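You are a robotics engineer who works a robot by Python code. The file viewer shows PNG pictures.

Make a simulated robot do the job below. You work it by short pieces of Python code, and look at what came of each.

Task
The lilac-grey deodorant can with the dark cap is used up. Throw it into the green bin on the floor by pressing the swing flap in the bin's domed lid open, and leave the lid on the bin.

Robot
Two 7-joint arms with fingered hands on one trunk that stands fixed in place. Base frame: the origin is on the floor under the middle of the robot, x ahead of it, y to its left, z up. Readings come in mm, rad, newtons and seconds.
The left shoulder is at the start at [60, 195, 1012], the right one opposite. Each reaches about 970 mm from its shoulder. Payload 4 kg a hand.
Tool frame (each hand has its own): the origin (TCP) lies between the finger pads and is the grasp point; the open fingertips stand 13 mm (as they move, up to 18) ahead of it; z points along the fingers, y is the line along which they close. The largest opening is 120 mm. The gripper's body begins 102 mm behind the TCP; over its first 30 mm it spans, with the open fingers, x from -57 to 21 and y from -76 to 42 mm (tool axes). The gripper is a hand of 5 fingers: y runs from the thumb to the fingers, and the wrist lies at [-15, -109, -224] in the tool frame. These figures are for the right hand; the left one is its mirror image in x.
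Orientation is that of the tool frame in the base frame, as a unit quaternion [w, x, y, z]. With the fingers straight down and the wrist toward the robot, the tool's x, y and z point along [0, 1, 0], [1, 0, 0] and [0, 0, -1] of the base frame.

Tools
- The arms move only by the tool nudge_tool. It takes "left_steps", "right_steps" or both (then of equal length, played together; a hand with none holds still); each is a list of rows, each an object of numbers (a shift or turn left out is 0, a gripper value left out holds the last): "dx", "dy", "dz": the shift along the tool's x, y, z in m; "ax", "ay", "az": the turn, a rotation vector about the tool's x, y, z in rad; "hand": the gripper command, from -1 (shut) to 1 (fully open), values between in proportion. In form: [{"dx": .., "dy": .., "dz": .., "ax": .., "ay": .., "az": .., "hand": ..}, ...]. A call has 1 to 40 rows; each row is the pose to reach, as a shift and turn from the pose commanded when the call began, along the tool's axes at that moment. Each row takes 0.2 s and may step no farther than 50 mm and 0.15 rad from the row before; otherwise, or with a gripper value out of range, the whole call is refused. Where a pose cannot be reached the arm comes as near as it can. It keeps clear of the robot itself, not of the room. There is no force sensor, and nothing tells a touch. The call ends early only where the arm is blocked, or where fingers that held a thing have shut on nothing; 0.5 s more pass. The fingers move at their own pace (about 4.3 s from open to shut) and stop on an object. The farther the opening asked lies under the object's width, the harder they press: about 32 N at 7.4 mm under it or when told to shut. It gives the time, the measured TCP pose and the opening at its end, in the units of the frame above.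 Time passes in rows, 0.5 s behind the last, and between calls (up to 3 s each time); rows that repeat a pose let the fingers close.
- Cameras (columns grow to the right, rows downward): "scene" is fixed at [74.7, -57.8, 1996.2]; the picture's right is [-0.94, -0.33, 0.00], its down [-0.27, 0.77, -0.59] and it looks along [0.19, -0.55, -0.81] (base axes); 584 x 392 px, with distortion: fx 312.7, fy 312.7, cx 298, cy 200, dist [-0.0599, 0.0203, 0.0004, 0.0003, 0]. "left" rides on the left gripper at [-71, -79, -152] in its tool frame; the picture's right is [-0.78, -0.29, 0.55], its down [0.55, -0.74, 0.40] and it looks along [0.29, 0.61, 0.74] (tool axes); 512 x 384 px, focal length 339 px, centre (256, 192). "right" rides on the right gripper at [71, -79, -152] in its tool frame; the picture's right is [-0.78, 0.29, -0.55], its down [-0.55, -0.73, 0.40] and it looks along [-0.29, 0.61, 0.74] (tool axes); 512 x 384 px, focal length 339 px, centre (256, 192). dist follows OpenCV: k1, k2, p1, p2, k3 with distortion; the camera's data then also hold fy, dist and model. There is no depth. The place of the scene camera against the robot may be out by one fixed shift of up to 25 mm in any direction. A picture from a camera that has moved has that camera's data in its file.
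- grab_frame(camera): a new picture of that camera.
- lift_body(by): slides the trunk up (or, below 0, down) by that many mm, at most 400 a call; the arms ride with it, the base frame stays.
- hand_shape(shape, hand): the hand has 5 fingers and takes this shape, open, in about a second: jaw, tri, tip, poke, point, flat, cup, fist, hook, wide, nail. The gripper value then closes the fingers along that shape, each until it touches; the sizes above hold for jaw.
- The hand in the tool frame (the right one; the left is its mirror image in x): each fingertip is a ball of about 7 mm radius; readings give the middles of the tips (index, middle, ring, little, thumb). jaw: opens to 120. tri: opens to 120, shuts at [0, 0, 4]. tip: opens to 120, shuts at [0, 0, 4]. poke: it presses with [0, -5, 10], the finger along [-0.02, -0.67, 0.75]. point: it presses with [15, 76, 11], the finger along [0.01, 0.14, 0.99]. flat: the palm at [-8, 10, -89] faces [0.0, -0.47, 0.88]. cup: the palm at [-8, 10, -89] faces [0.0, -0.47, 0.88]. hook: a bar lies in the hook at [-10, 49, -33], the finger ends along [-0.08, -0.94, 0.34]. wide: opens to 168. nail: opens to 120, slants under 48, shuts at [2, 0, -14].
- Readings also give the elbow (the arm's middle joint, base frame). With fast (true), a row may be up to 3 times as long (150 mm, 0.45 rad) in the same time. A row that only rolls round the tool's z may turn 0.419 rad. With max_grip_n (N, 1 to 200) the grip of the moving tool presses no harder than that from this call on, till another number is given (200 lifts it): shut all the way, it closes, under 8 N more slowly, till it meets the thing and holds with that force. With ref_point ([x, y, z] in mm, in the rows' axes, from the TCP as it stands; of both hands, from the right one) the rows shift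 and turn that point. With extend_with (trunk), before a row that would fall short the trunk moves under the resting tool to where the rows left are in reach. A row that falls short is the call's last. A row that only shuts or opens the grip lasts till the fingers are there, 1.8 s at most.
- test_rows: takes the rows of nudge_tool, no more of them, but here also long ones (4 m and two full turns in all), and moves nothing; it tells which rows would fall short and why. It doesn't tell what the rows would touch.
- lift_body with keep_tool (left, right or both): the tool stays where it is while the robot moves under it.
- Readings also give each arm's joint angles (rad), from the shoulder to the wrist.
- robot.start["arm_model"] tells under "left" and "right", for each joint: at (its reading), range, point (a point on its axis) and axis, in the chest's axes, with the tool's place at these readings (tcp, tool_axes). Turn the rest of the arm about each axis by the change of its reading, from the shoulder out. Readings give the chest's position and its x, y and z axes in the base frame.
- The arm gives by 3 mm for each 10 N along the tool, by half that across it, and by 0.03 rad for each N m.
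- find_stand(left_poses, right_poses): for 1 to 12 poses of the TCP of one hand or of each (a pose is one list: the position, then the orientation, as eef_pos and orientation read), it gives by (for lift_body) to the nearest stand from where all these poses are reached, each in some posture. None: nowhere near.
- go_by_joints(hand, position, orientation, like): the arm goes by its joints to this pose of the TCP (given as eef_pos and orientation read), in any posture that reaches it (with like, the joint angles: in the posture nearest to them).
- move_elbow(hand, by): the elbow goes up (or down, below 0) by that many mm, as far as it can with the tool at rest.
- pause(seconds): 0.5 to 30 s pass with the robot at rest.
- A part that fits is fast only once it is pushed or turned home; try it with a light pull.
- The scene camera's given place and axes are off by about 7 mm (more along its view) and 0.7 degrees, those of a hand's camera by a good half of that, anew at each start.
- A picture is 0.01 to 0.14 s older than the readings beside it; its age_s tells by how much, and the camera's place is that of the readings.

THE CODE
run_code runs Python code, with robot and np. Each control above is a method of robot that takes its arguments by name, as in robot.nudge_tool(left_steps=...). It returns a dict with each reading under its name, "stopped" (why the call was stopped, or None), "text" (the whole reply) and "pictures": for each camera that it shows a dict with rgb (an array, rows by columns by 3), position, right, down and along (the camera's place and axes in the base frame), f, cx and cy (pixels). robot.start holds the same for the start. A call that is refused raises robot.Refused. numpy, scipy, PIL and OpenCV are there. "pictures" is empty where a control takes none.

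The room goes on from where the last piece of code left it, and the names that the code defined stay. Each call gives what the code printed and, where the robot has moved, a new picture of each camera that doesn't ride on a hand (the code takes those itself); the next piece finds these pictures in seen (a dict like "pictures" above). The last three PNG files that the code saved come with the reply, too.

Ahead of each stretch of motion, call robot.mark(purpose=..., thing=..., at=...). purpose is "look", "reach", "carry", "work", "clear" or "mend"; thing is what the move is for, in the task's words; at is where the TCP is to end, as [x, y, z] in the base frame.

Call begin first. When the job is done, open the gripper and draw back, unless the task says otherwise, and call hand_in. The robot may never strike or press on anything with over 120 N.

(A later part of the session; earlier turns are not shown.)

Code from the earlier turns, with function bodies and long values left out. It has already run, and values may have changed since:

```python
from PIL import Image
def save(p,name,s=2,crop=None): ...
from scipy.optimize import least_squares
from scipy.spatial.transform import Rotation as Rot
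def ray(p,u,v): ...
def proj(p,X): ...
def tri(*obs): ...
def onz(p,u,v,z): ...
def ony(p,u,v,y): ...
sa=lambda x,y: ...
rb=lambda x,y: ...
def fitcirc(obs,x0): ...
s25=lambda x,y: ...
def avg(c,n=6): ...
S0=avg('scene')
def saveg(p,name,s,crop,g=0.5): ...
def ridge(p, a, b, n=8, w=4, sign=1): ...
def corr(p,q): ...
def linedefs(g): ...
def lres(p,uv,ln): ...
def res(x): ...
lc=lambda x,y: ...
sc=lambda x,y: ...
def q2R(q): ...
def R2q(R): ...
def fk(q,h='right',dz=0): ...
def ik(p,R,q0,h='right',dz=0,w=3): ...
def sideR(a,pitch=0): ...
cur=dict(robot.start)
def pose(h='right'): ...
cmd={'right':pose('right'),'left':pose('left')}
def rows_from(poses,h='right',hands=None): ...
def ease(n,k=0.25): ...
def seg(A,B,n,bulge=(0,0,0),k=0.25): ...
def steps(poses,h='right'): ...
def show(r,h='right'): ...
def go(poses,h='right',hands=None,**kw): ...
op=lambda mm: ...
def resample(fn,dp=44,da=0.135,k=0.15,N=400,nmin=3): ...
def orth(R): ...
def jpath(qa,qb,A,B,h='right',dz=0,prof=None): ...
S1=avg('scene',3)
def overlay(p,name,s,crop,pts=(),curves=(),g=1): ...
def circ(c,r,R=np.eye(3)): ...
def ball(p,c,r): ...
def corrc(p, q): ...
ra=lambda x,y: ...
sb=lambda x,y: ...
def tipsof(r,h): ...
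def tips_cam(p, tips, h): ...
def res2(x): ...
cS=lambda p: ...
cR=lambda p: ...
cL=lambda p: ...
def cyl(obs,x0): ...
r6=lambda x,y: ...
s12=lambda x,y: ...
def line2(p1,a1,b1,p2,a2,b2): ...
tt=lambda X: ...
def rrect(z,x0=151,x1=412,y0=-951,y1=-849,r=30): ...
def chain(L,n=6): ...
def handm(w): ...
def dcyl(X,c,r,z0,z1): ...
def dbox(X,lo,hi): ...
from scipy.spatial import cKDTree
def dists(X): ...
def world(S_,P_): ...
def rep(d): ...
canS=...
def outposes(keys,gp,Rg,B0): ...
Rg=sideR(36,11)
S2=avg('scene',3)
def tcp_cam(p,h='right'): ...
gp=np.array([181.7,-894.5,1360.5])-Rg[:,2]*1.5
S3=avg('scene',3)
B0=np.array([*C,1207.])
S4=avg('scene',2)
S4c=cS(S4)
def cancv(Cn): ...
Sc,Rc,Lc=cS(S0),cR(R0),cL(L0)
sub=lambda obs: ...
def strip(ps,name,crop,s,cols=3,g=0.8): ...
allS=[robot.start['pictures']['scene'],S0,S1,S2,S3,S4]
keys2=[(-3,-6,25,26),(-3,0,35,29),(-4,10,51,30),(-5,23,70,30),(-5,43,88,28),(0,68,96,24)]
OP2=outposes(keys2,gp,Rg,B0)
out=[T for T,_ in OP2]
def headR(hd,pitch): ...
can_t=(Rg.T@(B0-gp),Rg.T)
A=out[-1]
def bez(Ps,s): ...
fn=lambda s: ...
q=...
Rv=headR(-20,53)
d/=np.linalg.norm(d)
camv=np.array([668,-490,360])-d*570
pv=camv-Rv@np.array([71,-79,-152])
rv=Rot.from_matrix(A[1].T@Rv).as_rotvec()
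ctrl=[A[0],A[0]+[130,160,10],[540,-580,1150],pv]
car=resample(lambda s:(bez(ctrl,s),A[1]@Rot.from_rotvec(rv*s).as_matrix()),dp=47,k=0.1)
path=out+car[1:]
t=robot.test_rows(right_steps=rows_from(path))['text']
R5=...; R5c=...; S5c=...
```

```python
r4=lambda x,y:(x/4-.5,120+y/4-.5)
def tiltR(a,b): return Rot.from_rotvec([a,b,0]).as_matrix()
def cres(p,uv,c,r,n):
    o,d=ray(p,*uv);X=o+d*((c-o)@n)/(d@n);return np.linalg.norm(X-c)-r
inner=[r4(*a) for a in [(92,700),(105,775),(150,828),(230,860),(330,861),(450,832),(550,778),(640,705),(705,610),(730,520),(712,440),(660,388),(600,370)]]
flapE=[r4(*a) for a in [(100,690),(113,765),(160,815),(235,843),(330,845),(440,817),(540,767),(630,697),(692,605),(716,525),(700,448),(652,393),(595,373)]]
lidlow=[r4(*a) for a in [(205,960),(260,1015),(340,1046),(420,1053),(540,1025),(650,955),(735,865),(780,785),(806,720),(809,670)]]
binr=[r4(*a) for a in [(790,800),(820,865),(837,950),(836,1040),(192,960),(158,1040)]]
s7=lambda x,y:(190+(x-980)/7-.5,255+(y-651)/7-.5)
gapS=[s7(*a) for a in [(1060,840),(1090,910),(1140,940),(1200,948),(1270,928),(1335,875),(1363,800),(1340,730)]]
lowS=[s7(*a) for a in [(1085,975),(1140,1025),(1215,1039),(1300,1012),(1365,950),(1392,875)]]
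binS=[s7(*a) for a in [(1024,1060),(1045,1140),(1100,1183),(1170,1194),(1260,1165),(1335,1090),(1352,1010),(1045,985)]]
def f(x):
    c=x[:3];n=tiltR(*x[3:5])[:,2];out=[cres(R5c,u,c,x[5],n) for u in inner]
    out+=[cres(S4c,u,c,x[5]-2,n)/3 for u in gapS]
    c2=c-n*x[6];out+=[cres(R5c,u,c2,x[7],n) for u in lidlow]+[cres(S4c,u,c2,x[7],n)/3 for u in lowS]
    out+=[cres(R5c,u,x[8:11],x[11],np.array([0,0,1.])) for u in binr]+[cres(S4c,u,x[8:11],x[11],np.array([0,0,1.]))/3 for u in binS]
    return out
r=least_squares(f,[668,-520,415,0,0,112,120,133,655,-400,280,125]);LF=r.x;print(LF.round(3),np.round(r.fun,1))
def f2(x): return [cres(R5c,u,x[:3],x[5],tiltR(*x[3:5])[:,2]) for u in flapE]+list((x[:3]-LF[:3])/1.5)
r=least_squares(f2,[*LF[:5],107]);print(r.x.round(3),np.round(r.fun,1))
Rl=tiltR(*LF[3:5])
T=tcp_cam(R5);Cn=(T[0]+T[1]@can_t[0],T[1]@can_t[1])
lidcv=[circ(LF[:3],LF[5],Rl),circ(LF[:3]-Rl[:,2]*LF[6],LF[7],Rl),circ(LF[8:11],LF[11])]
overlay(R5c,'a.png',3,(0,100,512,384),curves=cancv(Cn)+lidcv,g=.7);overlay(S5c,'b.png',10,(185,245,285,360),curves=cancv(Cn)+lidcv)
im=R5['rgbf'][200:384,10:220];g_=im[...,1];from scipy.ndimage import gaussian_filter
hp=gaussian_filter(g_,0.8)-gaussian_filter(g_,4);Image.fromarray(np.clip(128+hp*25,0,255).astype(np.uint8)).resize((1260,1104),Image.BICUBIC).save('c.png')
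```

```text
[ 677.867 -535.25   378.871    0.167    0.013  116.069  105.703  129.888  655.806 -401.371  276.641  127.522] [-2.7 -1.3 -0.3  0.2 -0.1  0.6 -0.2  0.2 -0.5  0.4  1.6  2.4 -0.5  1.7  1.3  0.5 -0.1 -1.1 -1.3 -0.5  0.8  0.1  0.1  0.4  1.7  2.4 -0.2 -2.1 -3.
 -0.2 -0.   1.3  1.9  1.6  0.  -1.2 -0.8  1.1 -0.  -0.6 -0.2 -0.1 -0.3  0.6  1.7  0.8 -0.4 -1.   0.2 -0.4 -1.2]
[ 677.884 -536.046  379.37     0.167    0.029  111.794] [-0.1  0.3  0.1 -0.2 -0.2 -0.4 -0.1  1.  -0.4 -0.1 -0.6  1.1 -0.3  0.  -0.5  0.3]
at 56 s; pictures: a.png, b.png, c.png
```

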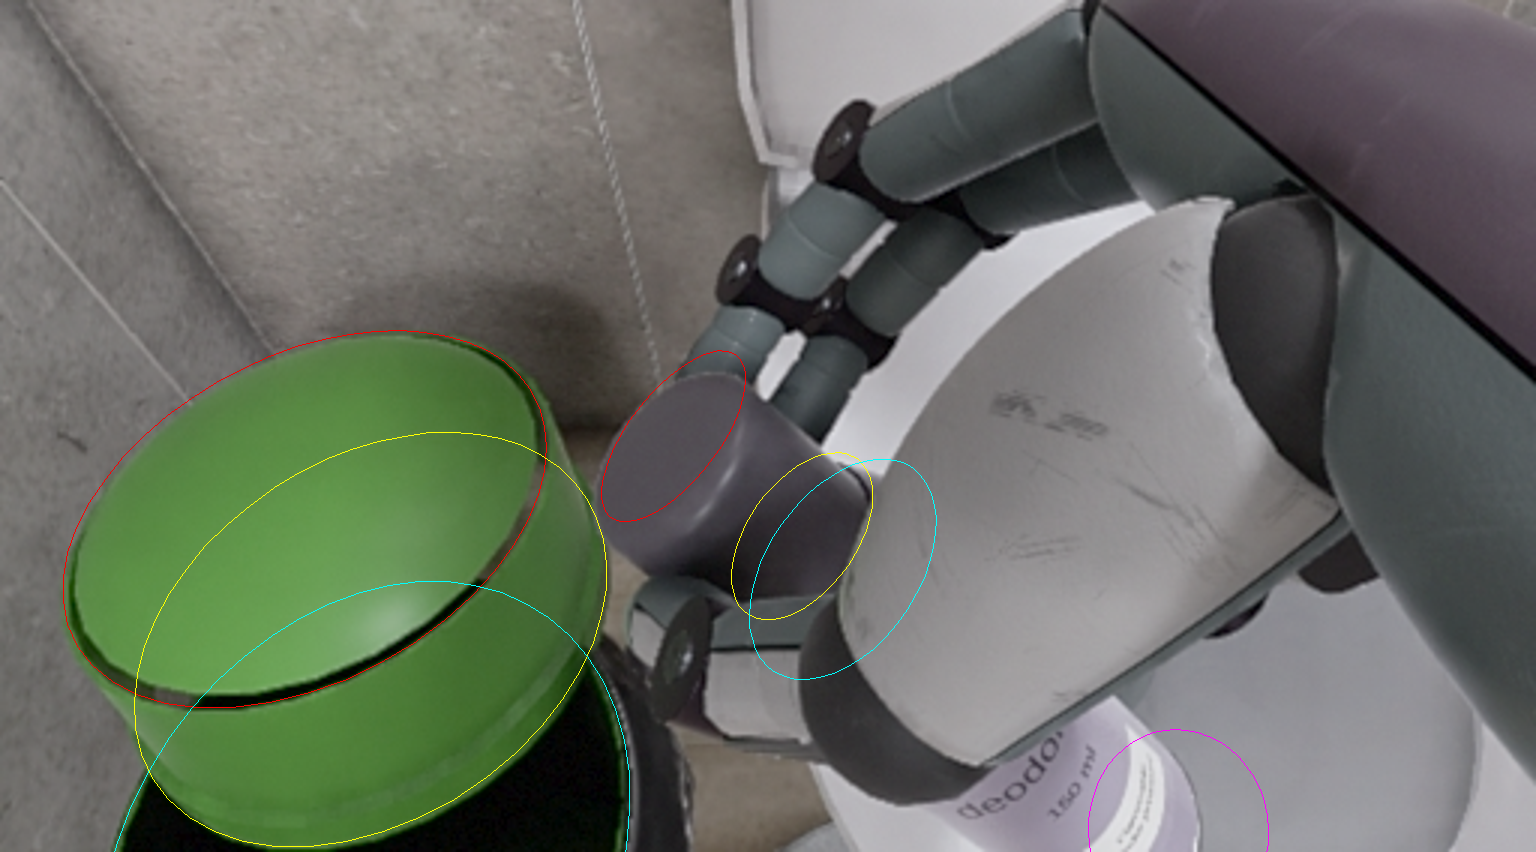

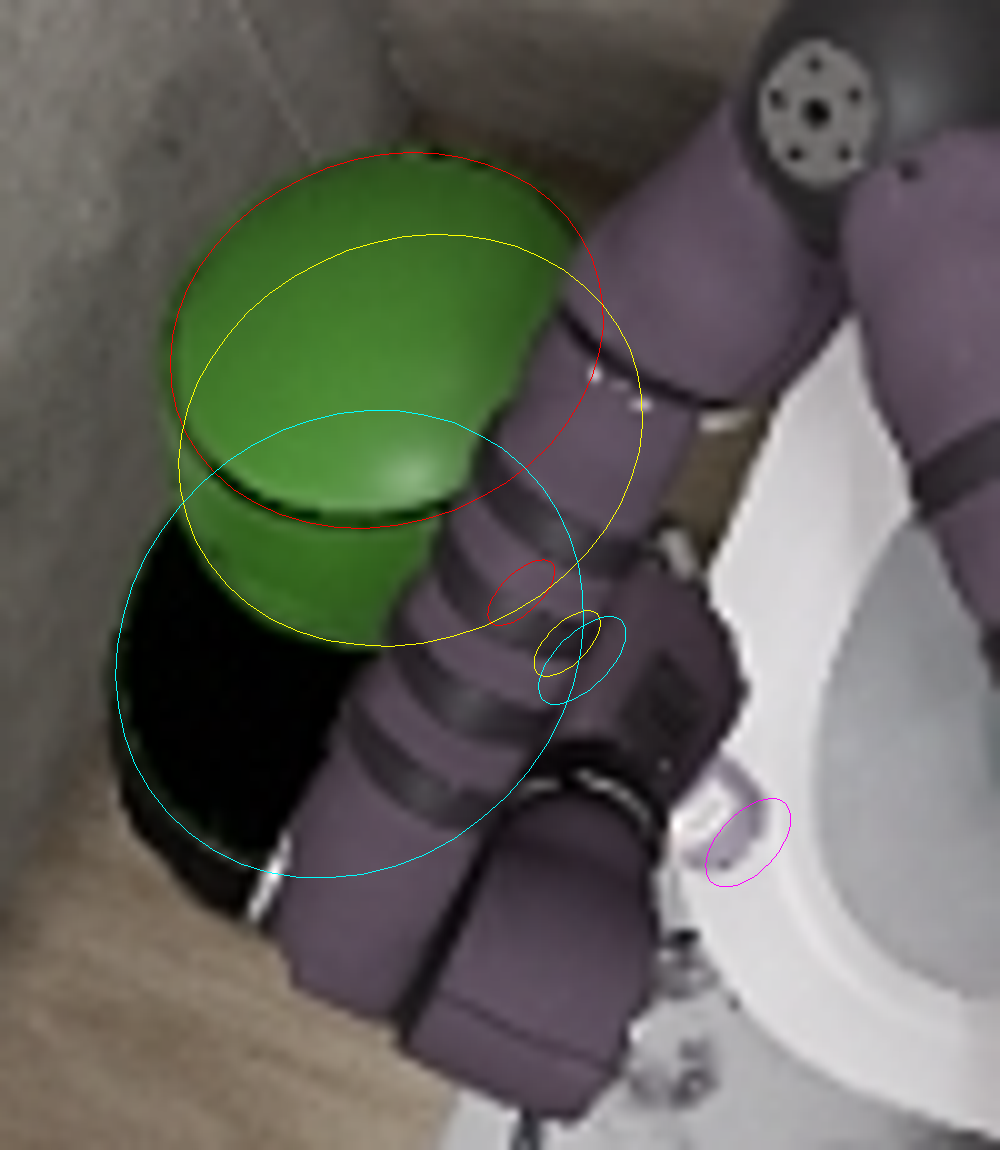

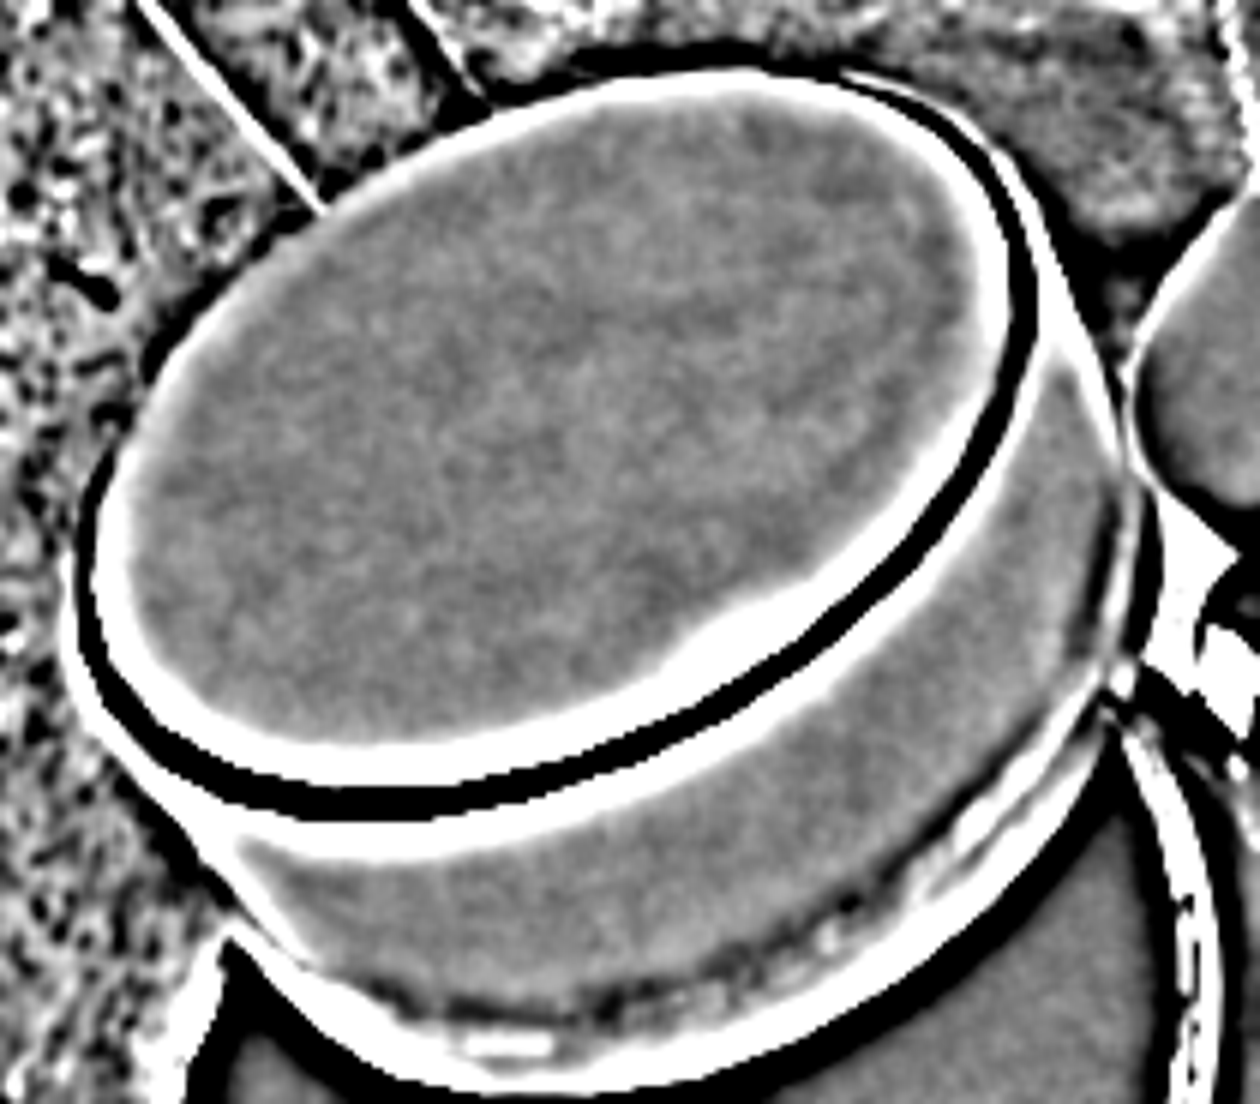

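```python
Oc=np.array([677.9,-535.5,379.2]);nl=tiltR(0.167,0.02)[:,2]
hl=[(Sc,sa(455,440),np.array([1,13,0])),(Rc,rb(635,478),np.array([1,13,0])),(R5c,r4(515,750),np.zeros(3))]
def refl(H):
    Rs=(112**2+H*H)/(2*H);o_=[]
    for p,uv,sh in hl:
        c=Oc+sh+nl*(H-Rs);o,d=ray(p,*uv);b=(o-c)@d;t=-b-np.sqrt(b*b-((o-c)@(o-c)-Rs*Rs));X=o+d*t;n=(X-c)/Rs;rd=d-2*(d@n)*n
        o_.append((X+rd*(2450-X[2])/rd[2])[:2].round())
    return o_
for H in (15,20,25,30,35,40): print(H,refl(H))
# can in the tool frame
ang=np.radians(19);axd=np.array([-np.cos(ang),0.012,np.sin(ang)]);axd/=np.linalg.norm(axd)
bot_t=np.array([0,-3,1.5])+axd*153
def canpose(T):
    z=-T[1]@axd;x=np.cross(T[1][:,1],z);x/=np.linalg.norm(x);return T[0]+T[1]@bot_t,np.stack([x,np.cross(z,x),z],1)
def align(R,want):
    a=R@axd;want=np.array(want)/np.linalg.norm(want);v=np.cross(a,want);return Rot.from_rotvec(v/np.linalg.norm(v)*np.arcsin(np.linalg.norm(v))).as_matrix()@R
Rl=tiltR(0.167,0.02)
Ri=align(headR(-28,19),[-0.04,0.17,-1])
E=Oc+Rl@np.array([-57,58,0]);print('entry',E,Ri.round(2))
Tp=(E+nl*5-Ri@bot_t,Ri);q,e=ik(*Tp,np.array(cur['right_joint angles']));pts=fk(q)[2];print(Tp[0],q.round(2),e)
T=tcp_cam(R5)
dome=[circ(Oc+nl*28*(1-(s/112)**2),s,Rl) for s in (30,60,80,95,112)]
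overlay(R5c,'a.png',3,(0,100,512,384),curves=cancv(canpose(T))+dome+[circ(E+nl*14,22.5,Rl)],g=.7)
overlay(S5c,'b.png',10,(185,245,285,360),curves=cancv(canpose(T))+cancv(canpose(Tp))+[np.vstack([pts[3:],Tp[0]])],pts=world(handm(30),Tp)[:,:3])
```

```text
15 [array([ 836., -941.]), array([ 808., -797.]), array([  937., -1139.])]
20 [array([ 646., -704.]), array([ 596., -575.]), array([ 735., -846.])]
25 [array([ 464., -475.]), array([ 390., -357.]), array([ 548., -573.])]
30 [array([ 283., -247.]), array([ 183., -134.]), array([ 366., -307.])]
35 [array([ 97., -11.]), array([-34., 102.]), array([181., -35.])]
40 [array([-100.,  240.]), array([-270.,  360.]), array([-15., 255.])]
entry [ 621.00800503 -478.40184197  389.97502936] [[ 0.32 -0.47  0.82]
 [-0.32 -0.87 -0.38]
 [ 0.89 -0.14 -0.43]]
[ 624.48489911 -506.89781075  545.84123677] [ 0.81  1.44  0.52  1.37  0.46 -1.37  0.66] 0.0562626516905346
at 56 s; pictures: a.png, b.png
```

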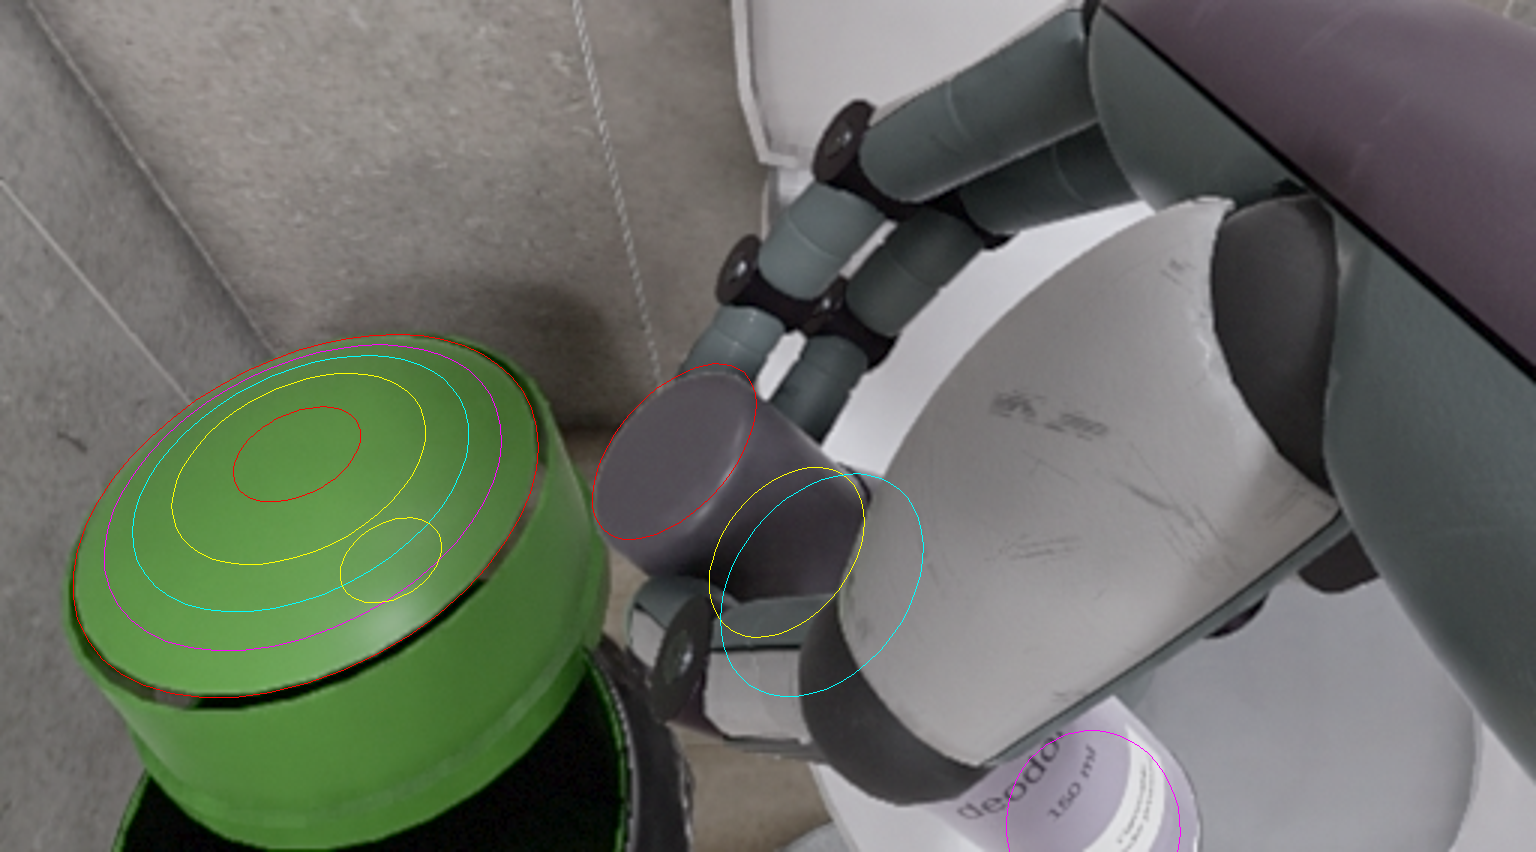

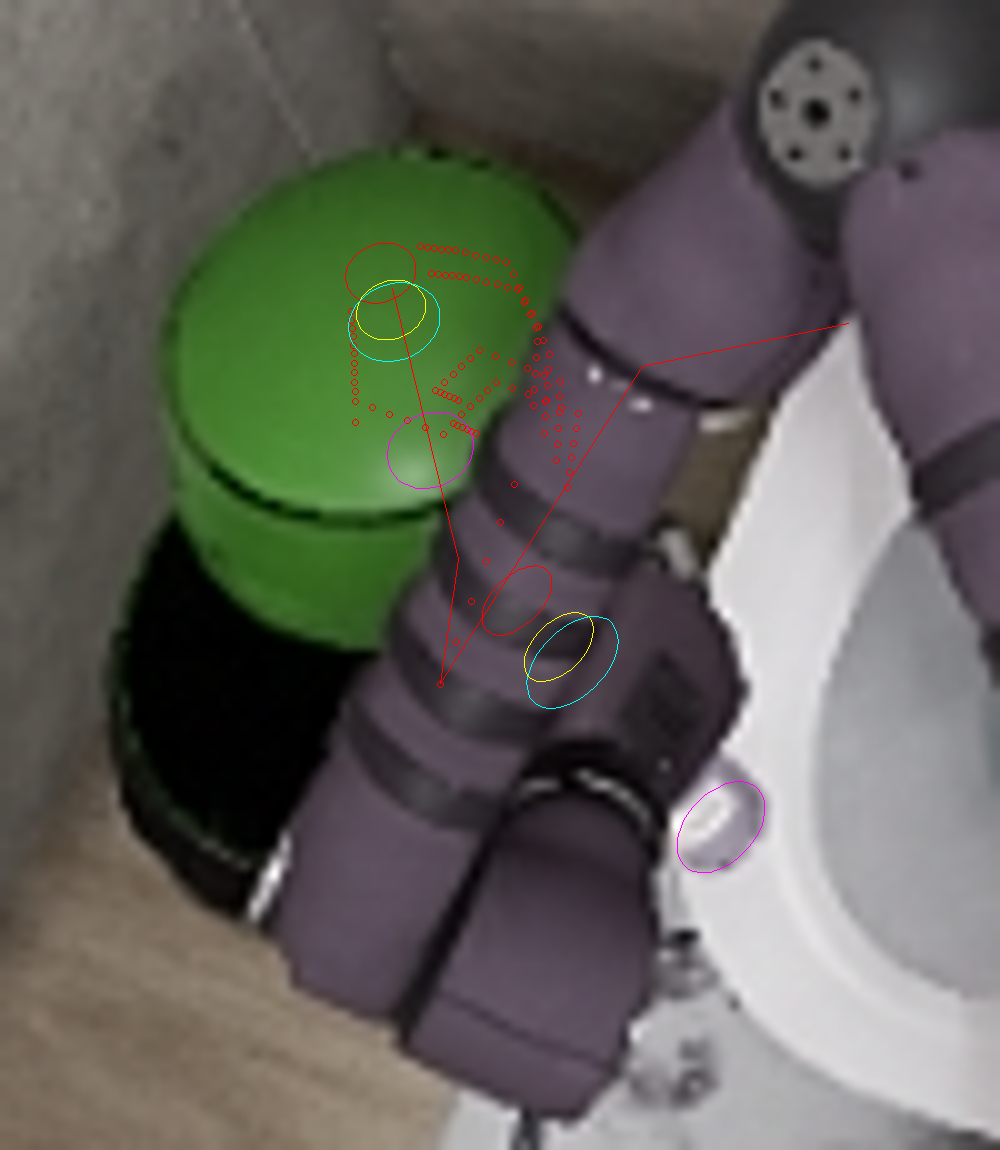

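```python
ang=np.radians(18.3);axd=np.array([-np.cos(ang),0.015,np.sin(ang)]);axd/=np.linalg.norm(axd);bot_t=np.array([0,-3,1.5])+axd*153
Oc=Oc+[0,-2,0]
Ri=align(headR(-28,19),[-0.04,0.17,-1]);E=Oc+Rl@np.array([-56,57,0])
at=lambda h:(E+nl*h-Ri@bot_t,Ri)
A=cmd['right'];Bh=at(45);rv=Rot.from_matrix(A[1].T@Ri).as_rotvec()
ctrl=[A[0],A[0]+[80,-70,-15],at(105)[0],Bh[0]]
path=resample(lambda s:(bez(ctrl,s),A[1]@Rot.from_rotvec(rv*min(1,s*1.25)).as_matrix()),dp=36,k=0.25)
robot.mark(purpose='carry',thing='lilac-grey deodorant can',at=Bh[0].round().tolist())
r=go(path)
R6=avg('right',1);S6=avg('scene',1);R6c=cR(R6);S6c=cS(S6)
lidcv=[circ(Oc,116,Rl),circ(Oc-nl*106,130,Rl),circ(LF[8:11]+[0,-2,0],LF[11])]
T=tcp_cam(R6)
overlay(R6c,'a.png',3,(0,100,512,384),curves=cancv(canpose(T))+lidcv,g=.7);overlay(S6c,'b.png',10,(185,245,285,360),curves=cancv(canpose(T))+lidcv)
```

```text
stopped None t 58.5
  eef_pos [625.2, -516.2, 585.0]
  orientation [0.074, 0.805, -0.246, 0.535]
  opening 24.8
  shape tri
  fingertips [[9.9, 17.7, 5.0], [-9.4, 18.3, 4.6], [-24.7, -5.9, -79.2], [-39.1, -6.8, -84.0], [-0.9, -24.4, 4.2]]
  joint angles [0.824, 1.353, 0.543, 1.454, 0.489, -1.386, 0.637]
  elbow [313.1, -441.8, 970.5]
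  chest [-1.9, -3.3, 1012.6] [-434.0, 156.0]
  err [-1.1  0.3 -0.1] [ 0.     0.    -0.001]
at 59 s; pictures: scene, a.png, b.png
```

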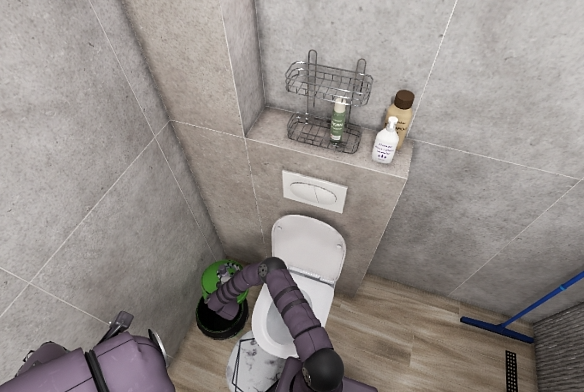

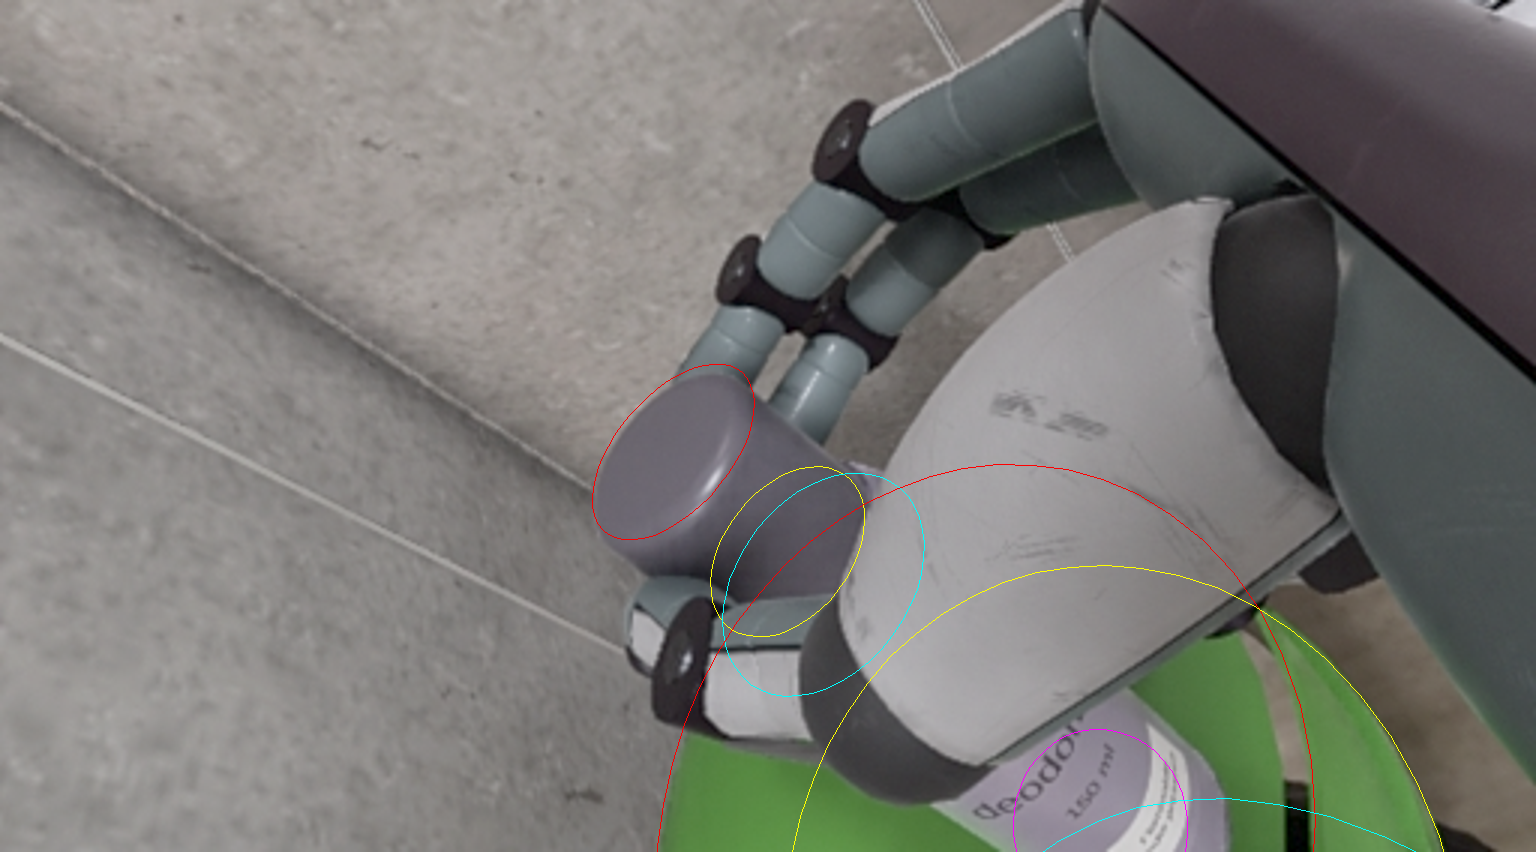

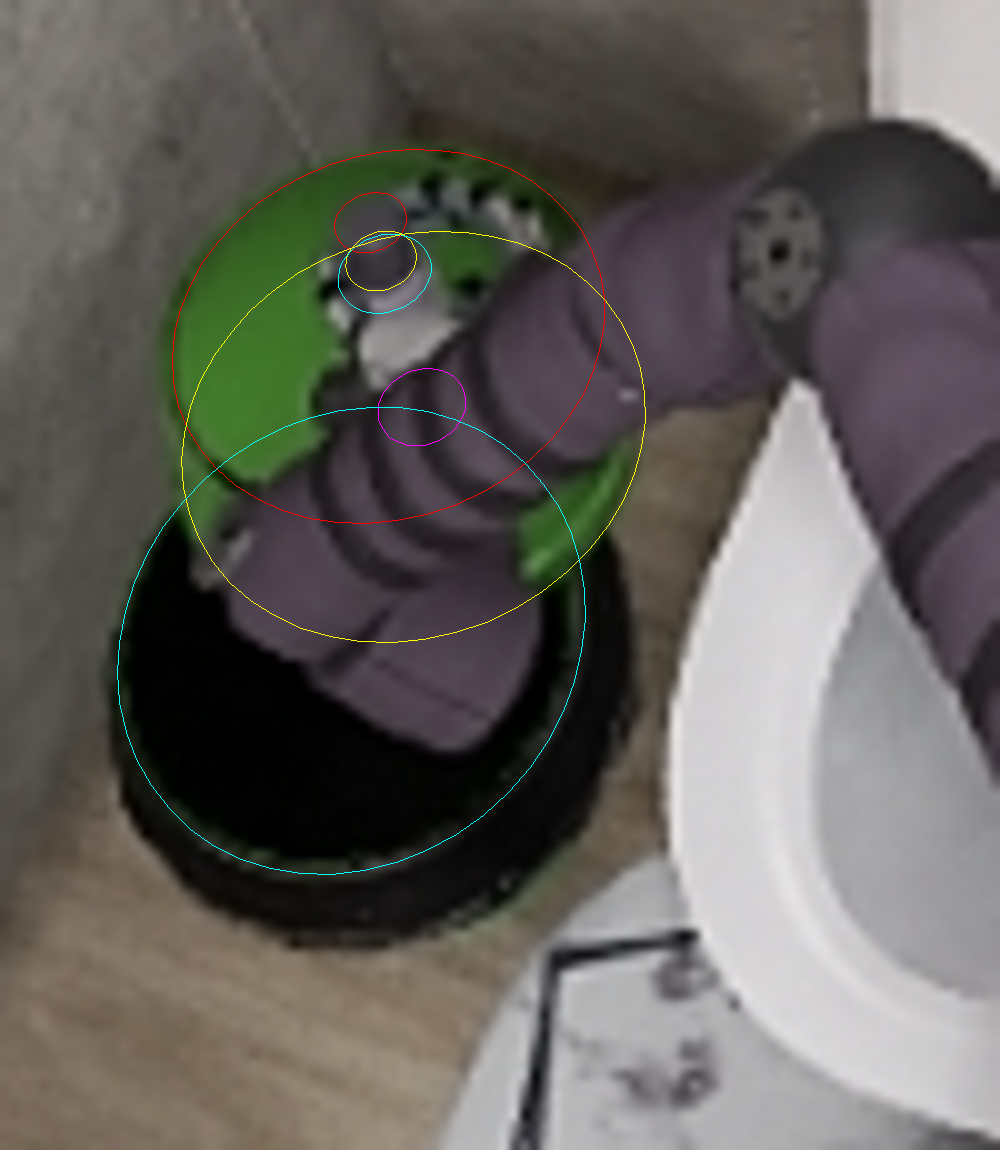

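```python
r3=lambda x,y:(x/3-.5,100+y/3-.5)
def fitcan(p,pc,side,arc):
    T=tcp_cam(p)
    def f(x):
        a=np.array([-np.cos(x[0]),x[1],np.sin(x[0])]);a/=np.linalg.norm(a);c=T[0]+T[1]@np.array([0,-3,1.5]);a=T[1]@a;out=[]
        for uv in side:
            o,d=ray(pc,*uv);n=np.cross(d,a);out.append(abs((c-o)@n)/np.linalg.norm(n)-x[3])
        out+=[cres(pc,uv,c+a*x[2],x[3],a) for uv in arc]
        return out+[(x[3]-22.5)/1,(x[2]-153)/10]
    r=least_squares(f,[0.28,0,153,22.5]);return r.x,r.fun.round(1)
x,e=fitcan(R6,R6c,[r3(1130,690),r3(1200,752),r3(937,805),r3(1000,850)],[r3(1222,790),r3(1231,835)]);print(x,np.degrees(x[0]),e)
print('lid edge',[round(cres(R6c,r3(*a),Oc,116,nl),1) for a in [(1307,845),(1305,780),(1292,700),(1265,645)]])
if abs(np.degrees(x[0])-16)<4 and abs(x[2]-153)<10:
    axd=np.array([-np.cos(x[0]),x[1],np.sin(x[0])]);axd/=np.linalg.norm(axd);bot_t=np.array([0,-3,1.5])+axd*x[2]
    E=Oc+Rl@np.array([-56,56,0])
    robot.mark(purpose='work',thing='swing flap',at=at(10)[0].round().tolist())
    r=go([at(h) for h in (38,29,21,15,10)])
    R7=avg('right',1);S7=avg('scene',1);R7c=cR(R7);S7c=cS(S7);T=tcp_cam(R7)
    overlay(R7c,'a.png',3,(0,100,512,384),curves=cancv(canpose(T))+lidcv,g=.7);strip([S6,S7],'b.png',(185,245,265,350),9,2)
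```

```text
[  0.24821136   0.01715644 151.48435641  22.63257722] 14.221463528337157 [-0.1  0.3 -0.2  0.2 -0.3  0.1  0.1 -0.2]
lid edge [np.float64(-1.8), np.float64(-2.2), np.float64(-1.8), np.float64(-3.4)]
stopped None t 60.5
  eef_pos [635.5, -515.5, 545.3]
  orientation [0.072, 0.805, -0.246, 0.535]
  opening 24.8
  shape tri
  fingertips [[9.9, 17.7, 5.0], [-9.4, 18.3, 4.6], [-24.7, -5.9, -79.2], [-39.1, -6.8, -84.0], [-0.9, -24.4, 4.2]]
  joint angles [0.815, 1.463, 0.545, 1.316, 0.443, -1.347, 0.625]
  elbow [315.7, -428.8, 934.3]
  chest [-1.8, -3.2, 1012.3] [-434.0, 156.0]
  err [ 0.4  0.6 -2. ] [ 0.003 -0.001  0.001]
at 61 s; pictures: scene, a.png, b.png
```

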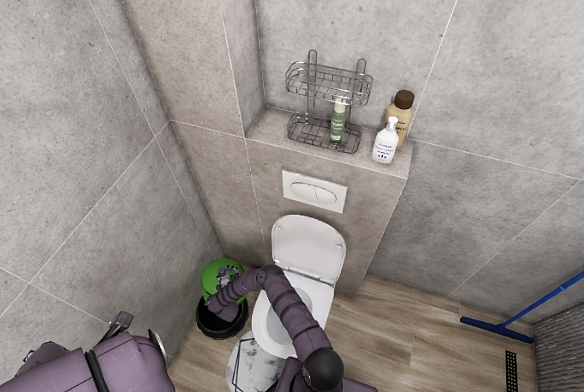

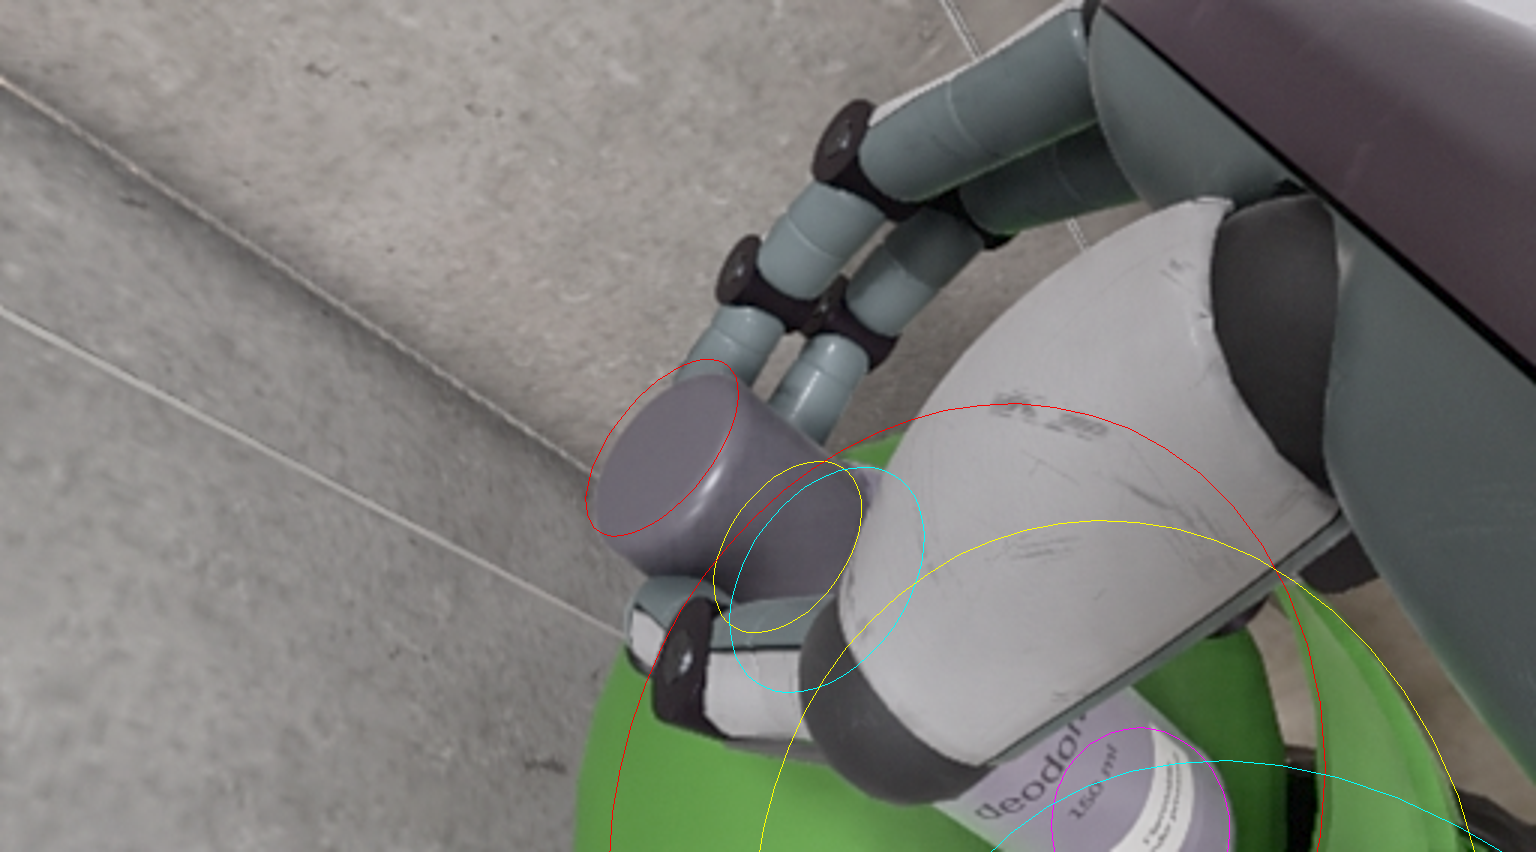

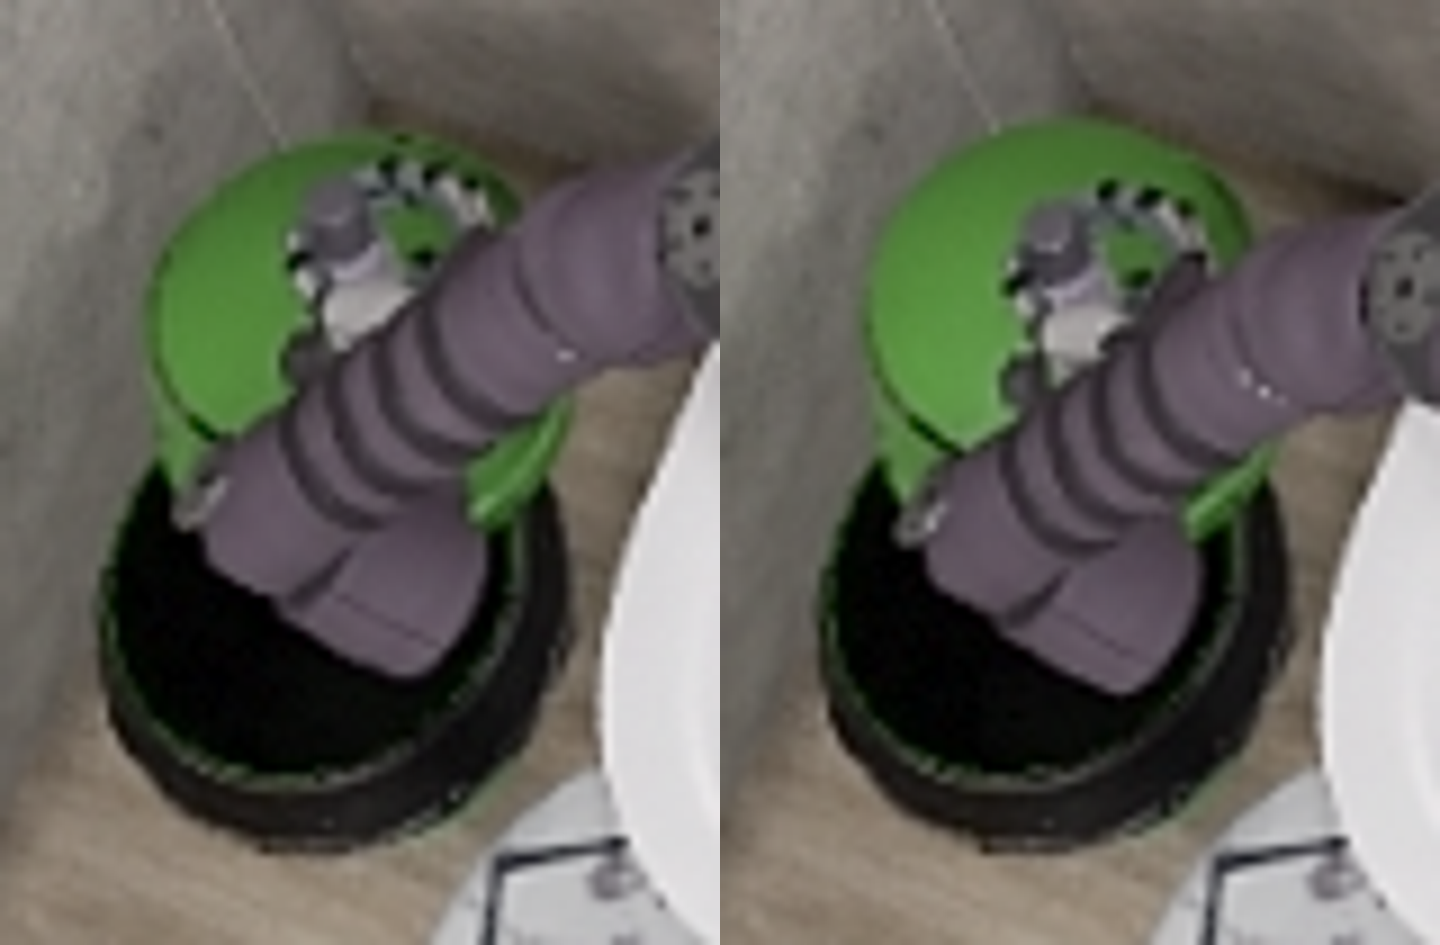

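```python
s9=lambda x,y:(185+(x-720)/9-.5,245+y/9-.5)
e6=[r3(*a) for a in [(1283,845),(1281,780),(1268,700),(1245,642),(662,845),(675,780),(692,738)]]
print('rest',[round(cres(R6c,u,Oc,111.5,nl),1) for u in e6])
e7=[r3(*a) for a in [(576,840),(580,760),(600,695),(622,652),(850,452),(895,437),(1250,635),(1272,690),(1284,770),(1284,845)]]
es=[s9(*a) for a in [(875,280),(920,185),(1000,130),(1060,117),(1150,135)]]
def flapP(az,th,hp,dc=np.zeros(3)):
    ax=Rl@np.array([-np.sin(az),np.cos(az),0]);Rf=Rot.from_rotvec(ax*th).as_matrix();pv_=Oc+dc+nl*hp
    return pv_+Rf@(-nl*hp),Rf@Rl
for hp in (-20,-10,0,10):
    def f(x):
        c,Rf=flapP(x[0],x[1],hp,x[2:5])
        return [cres(R7c,u,c,111.5,Rf[:,2]) for u in e7]+[cres(S7c,u,c,113.5,Rf[:,2])/3 for u in es]+[cres(R6c,u,Oc+x[2:5],111.5,nl) for u in e6[:4]]+list(x[2:5]/2)
    r=least_squares(f,[2.3,.3,0,0,0]);print(hp,np.degrees(r.x[:2]).round(1),r.x[2:].round(1),round(r.cost,1),r.fun.round(1))
```

```text
rest [np.float64(-3.0), np.float64(-3.7), np.float64(-3.5), np.float64(-3.8), np.float64(2.6), np.float64(0.9), np.float64(-1.9)]
-20 [199.1   8.7] [ 5.4 -2.2  6.6] 66.8 [-1.7  1.1  1.7  1.  -0.9 -0.5 -5.8 -3.7 -1.9  0.4 -0.3  0.5  2.   2.5  1.3  4.1  3.3  3.1  2.2  2.7 -1.1  3.3]
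-10 [186.2   9.3] [ 5.4 -2.5  3.1] 49.4 [-1.4  0.9  1.1  0.1 -0.9  0.  -4.9 -3.4 -2.3 -0.6 -0.4  0.4  1.7  2.1  1.2  3.6  2.9  2.7  2.   2.7 -1.2  1.5]
0 [175.1  10.3] [ 5.2 -2.4 -0.6] 31.5 [-1.1  0.8  0.5 -0.7 -1.   0.5 -3.7 -2.7 -2.2 -1.  -0.5  0.2  1.3  1.7  1.   2.6  2.   2.1  1.6  2.6 -1.2 -0.3]
10 [169.4  10.7] [ 4.6 -2.  -2.7] 17.6 [-1.   0.7  0.2 -1.1 -1.   0.7 -2.6 -1.7 -1.6 -0.7 -0.6  0.   1.1  1.5  0.9  1.6  1.   1.2  0.9  2.3 -1.  -1.3]
at 61 s; pictures: none, as the robot has not moved
```

```python
def f(x):
    c,Rf=flapP(x[0],x[1],x[5],x[2:5])
    return [cres(R7c,u,c,x[6],Rf[:,2]) for u in e7]+[cres(S7c,u,c,x[6]+2,Rf[:,2])/3 for u in es]+[cres(R6c,u,Oc+x[2:5],x[6],nl) for u in e6[:4]]+list(x[2:5]/2)+[(x[6]-111.5)/1.5]
r=least_squares(f,[3,.2,0,0,0,10,111.5]);X=r.x;print(np.degrees(X[:2]).round(1),X[2:].round(1),round(r.cost,1))
O2=Oc+X[2:5];BinC=LF[8:11]+[1,-3,0]
lidpts=cKDTree(np.vstack([chain(list(circ(O2-nl*d,114+d*13/106,Rl)),8) for d in np.arange(0,107,5)]))
binpts=cKDTree(np.vstack([chain(list(circ(BinC-[0,0,d],124-d*.08)),8) for d in np.arange(0,80,5)]))
def flappts(az,th,hp,H):
    c,Rf=flapP(az,th,hp,X[2:5]);return c,Rf,np.vstack([chain(list(circ(c+Rf[:,2]*H*(1-(s/111)**2),s,Rf)),5) for s in np.linspace(2,111,28)])
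def need(Cw,az,hp,H):
    for th in np.radians(np.arange(0,100,1)):
        c,Rf=flapP(az,th,hp,X[2:5]);L=(Cw[:,:3]-c)@Rf;s=np.hypot(L[:,0],L[:,1])
        if not np.any((s<111)&(L[:,2]<H*(1-(s/111)**2))&(L[:,2]>-6)): return th
    return th
for H in (20,25,30): print(H,np.degrees(need(world(canS,canpose(tcp_cam(R7))),X[0],X[5],H)))
Rj=align(Ri,[-0.03,0.19,-1])
def ins(s):
    h=10-s*108;k=min(1,s*2.5);Ee=O2+Rl@(np.array([-58,57,0])*(1-k)+np.array([-65,48,0])*k)
    R=Ri@Rot.from_rotvec(Rot.from_matrix(Ri.T@Rj).as_rotvec()*s).as_matrix();return Ee+nl*h-R@bot_t,R
q=np.array(cur['right_joint angles'])
for s in np.linspace(0,1,7):
    T=ins(s);Cw=world(canS,canpose(T));Hw=world(handm(62),T);q,e=ik(*T,q);o=[]
    for az,hp in ((X[0],X[5]),(np.radians(178),0)):
        th=need(Cw,az,hp,25);F=flappts(az,th,hp,25)[2];o+=[round(np.degrees(th)),'flap-bin',binpts.query(F)[0].min().round(),'hand-flap',(cKDTree(F).query(Hw[:,:3])[0]-Hw[:,3]).min().round()]
    print(round(s,2),T[0].round(),canpose(T)[0].round(),'can-lid',lidpts.query(Cw[:,:3])[0].min().round(),'can-bin',binpts.query(Cw[:,:3])[0].min().round(),'hand-lid',(lidpts.query(Hw[:,:3])[0]-Hw[:,3]).min().round(),*o,round(e,1))
print(q.round(2))
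```

```text
[165.4  10.5] [  2.4  -0.6  -1.7  26.5 110.3] 7.4
20 8.0
25 11.0
30 14.999999999999998
0.0 [ 636. -516.  546.] [ 623. -484.  398.] can-lid 16.0 can-bin 118.0 hand-lid 126.0 11 flap-bin 87.0 hand-flap 132.0 16 flap-bin 77.0 hand-flap 132.0 0.0
0.17 [ 630. -516.  528.] [ 619. -484.  380.] can-lid 11.0 can-bin 100.0 hand-lid 108.0 26 flap-bin 60.0 hand-flap 122.0 39 flap-bin 36.0 hand-flap 114.0 0.0
0.33 [ 625. -517.  510.] [ 616. -485.  361.] can-lid 12.0 can-bin 81.0 hand-lid 90.0 36 flap-bin 45.0 hand-flap 110.0 51 flap-bin 18.0 hand-flap 92.0 0.0
0.5 [ 622. -515.  492.] [ 614. -484.  343.] can-lid 13.0 can-bin 64.0 hand-lid 72.0 42 flap-bin 37.0 hand-flap 98.0 58 flap-bin 9.0 hand-flap 75.0 0.0
0.67 [ 620. -511.  474.] [ 614. -481.  326.] can-lid 13.0 can-bin 48.0 hand-lid 55.0 47 flap-bin 31.0 hand-flap 86.0 62 flap-bin 5.0 hand-flap 62.0 0.0
0.83 [ 617. -508.  457.] [ 614. -478.  308.] can-lid 13.0 can-bin 33.0 hand-lid 38.0 48 flap-bin 30.0 hand-flap 75.0 64 flap-bin 3.0 hand-flap 52.0 0.0
1.0 [ 615. -505.  439.] [ 613. -475.  290.] can-lid 13.0 can-bin 22.0 hand-lid 24.0 48 flap-bin 30.0 hand-flap 66.0 65 flap-bin 3.0 hand-flap 44.0 0.0
[ 0.8   1.77  0.5   0.98  0.27 -1.28  0.77]
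at 61 s; pictures: none, as the robot has not moved
```

```python
path=[ins(s*1.05) for s in ease(11,0.2)]
robot.mark(purpose='work',thing='swing flap',at=path[-1][0].round().tolist())
r=go(path)
R8=avg('right',1);S8=avg('scene',1);R8c=cR(R8);S8c=cS(S8);T=tcp_cam(R8)
lidcv=[circ(O2,115,Rl),circ(O2-nl*106,130,Rl),circ(BinC,LF[11])]
overlay(R8c,'a.png',3,(0,100,512,384),curves=cancv(canpose(T))+lidcv,g=.6);strip([S7,S8],'b.png',(185,245,265,350),9,2)
```

```text
stopped None t 63.5
  eef_pos [615.1, -503.1, 433.8]
  orientation [0.074, 0.783, -0.249, 0.565]
  opening 24.9
  shape tri
  fingertips [[9.9, 17.7, 5.0], [-9.4, 18.3, 4.6], [-24.7, -5.9, -79.2], [-39.1, -6.8, -84.0], [-0.9, -24.4, 4.2]]
  joint angles [0.787, 1.796, 0.494, 0.946, 0.276, -1.274, 0.775]
  elbow [311.2, -368.4, 831.6]
  chest [-1.8, -3.1, 1012.3] [-434.0, 156.0]
  err [0.6 0.7 0.1] [-0.001  0.004  0.001]
at 64 s; pictures: scene, a.png, b.png
```

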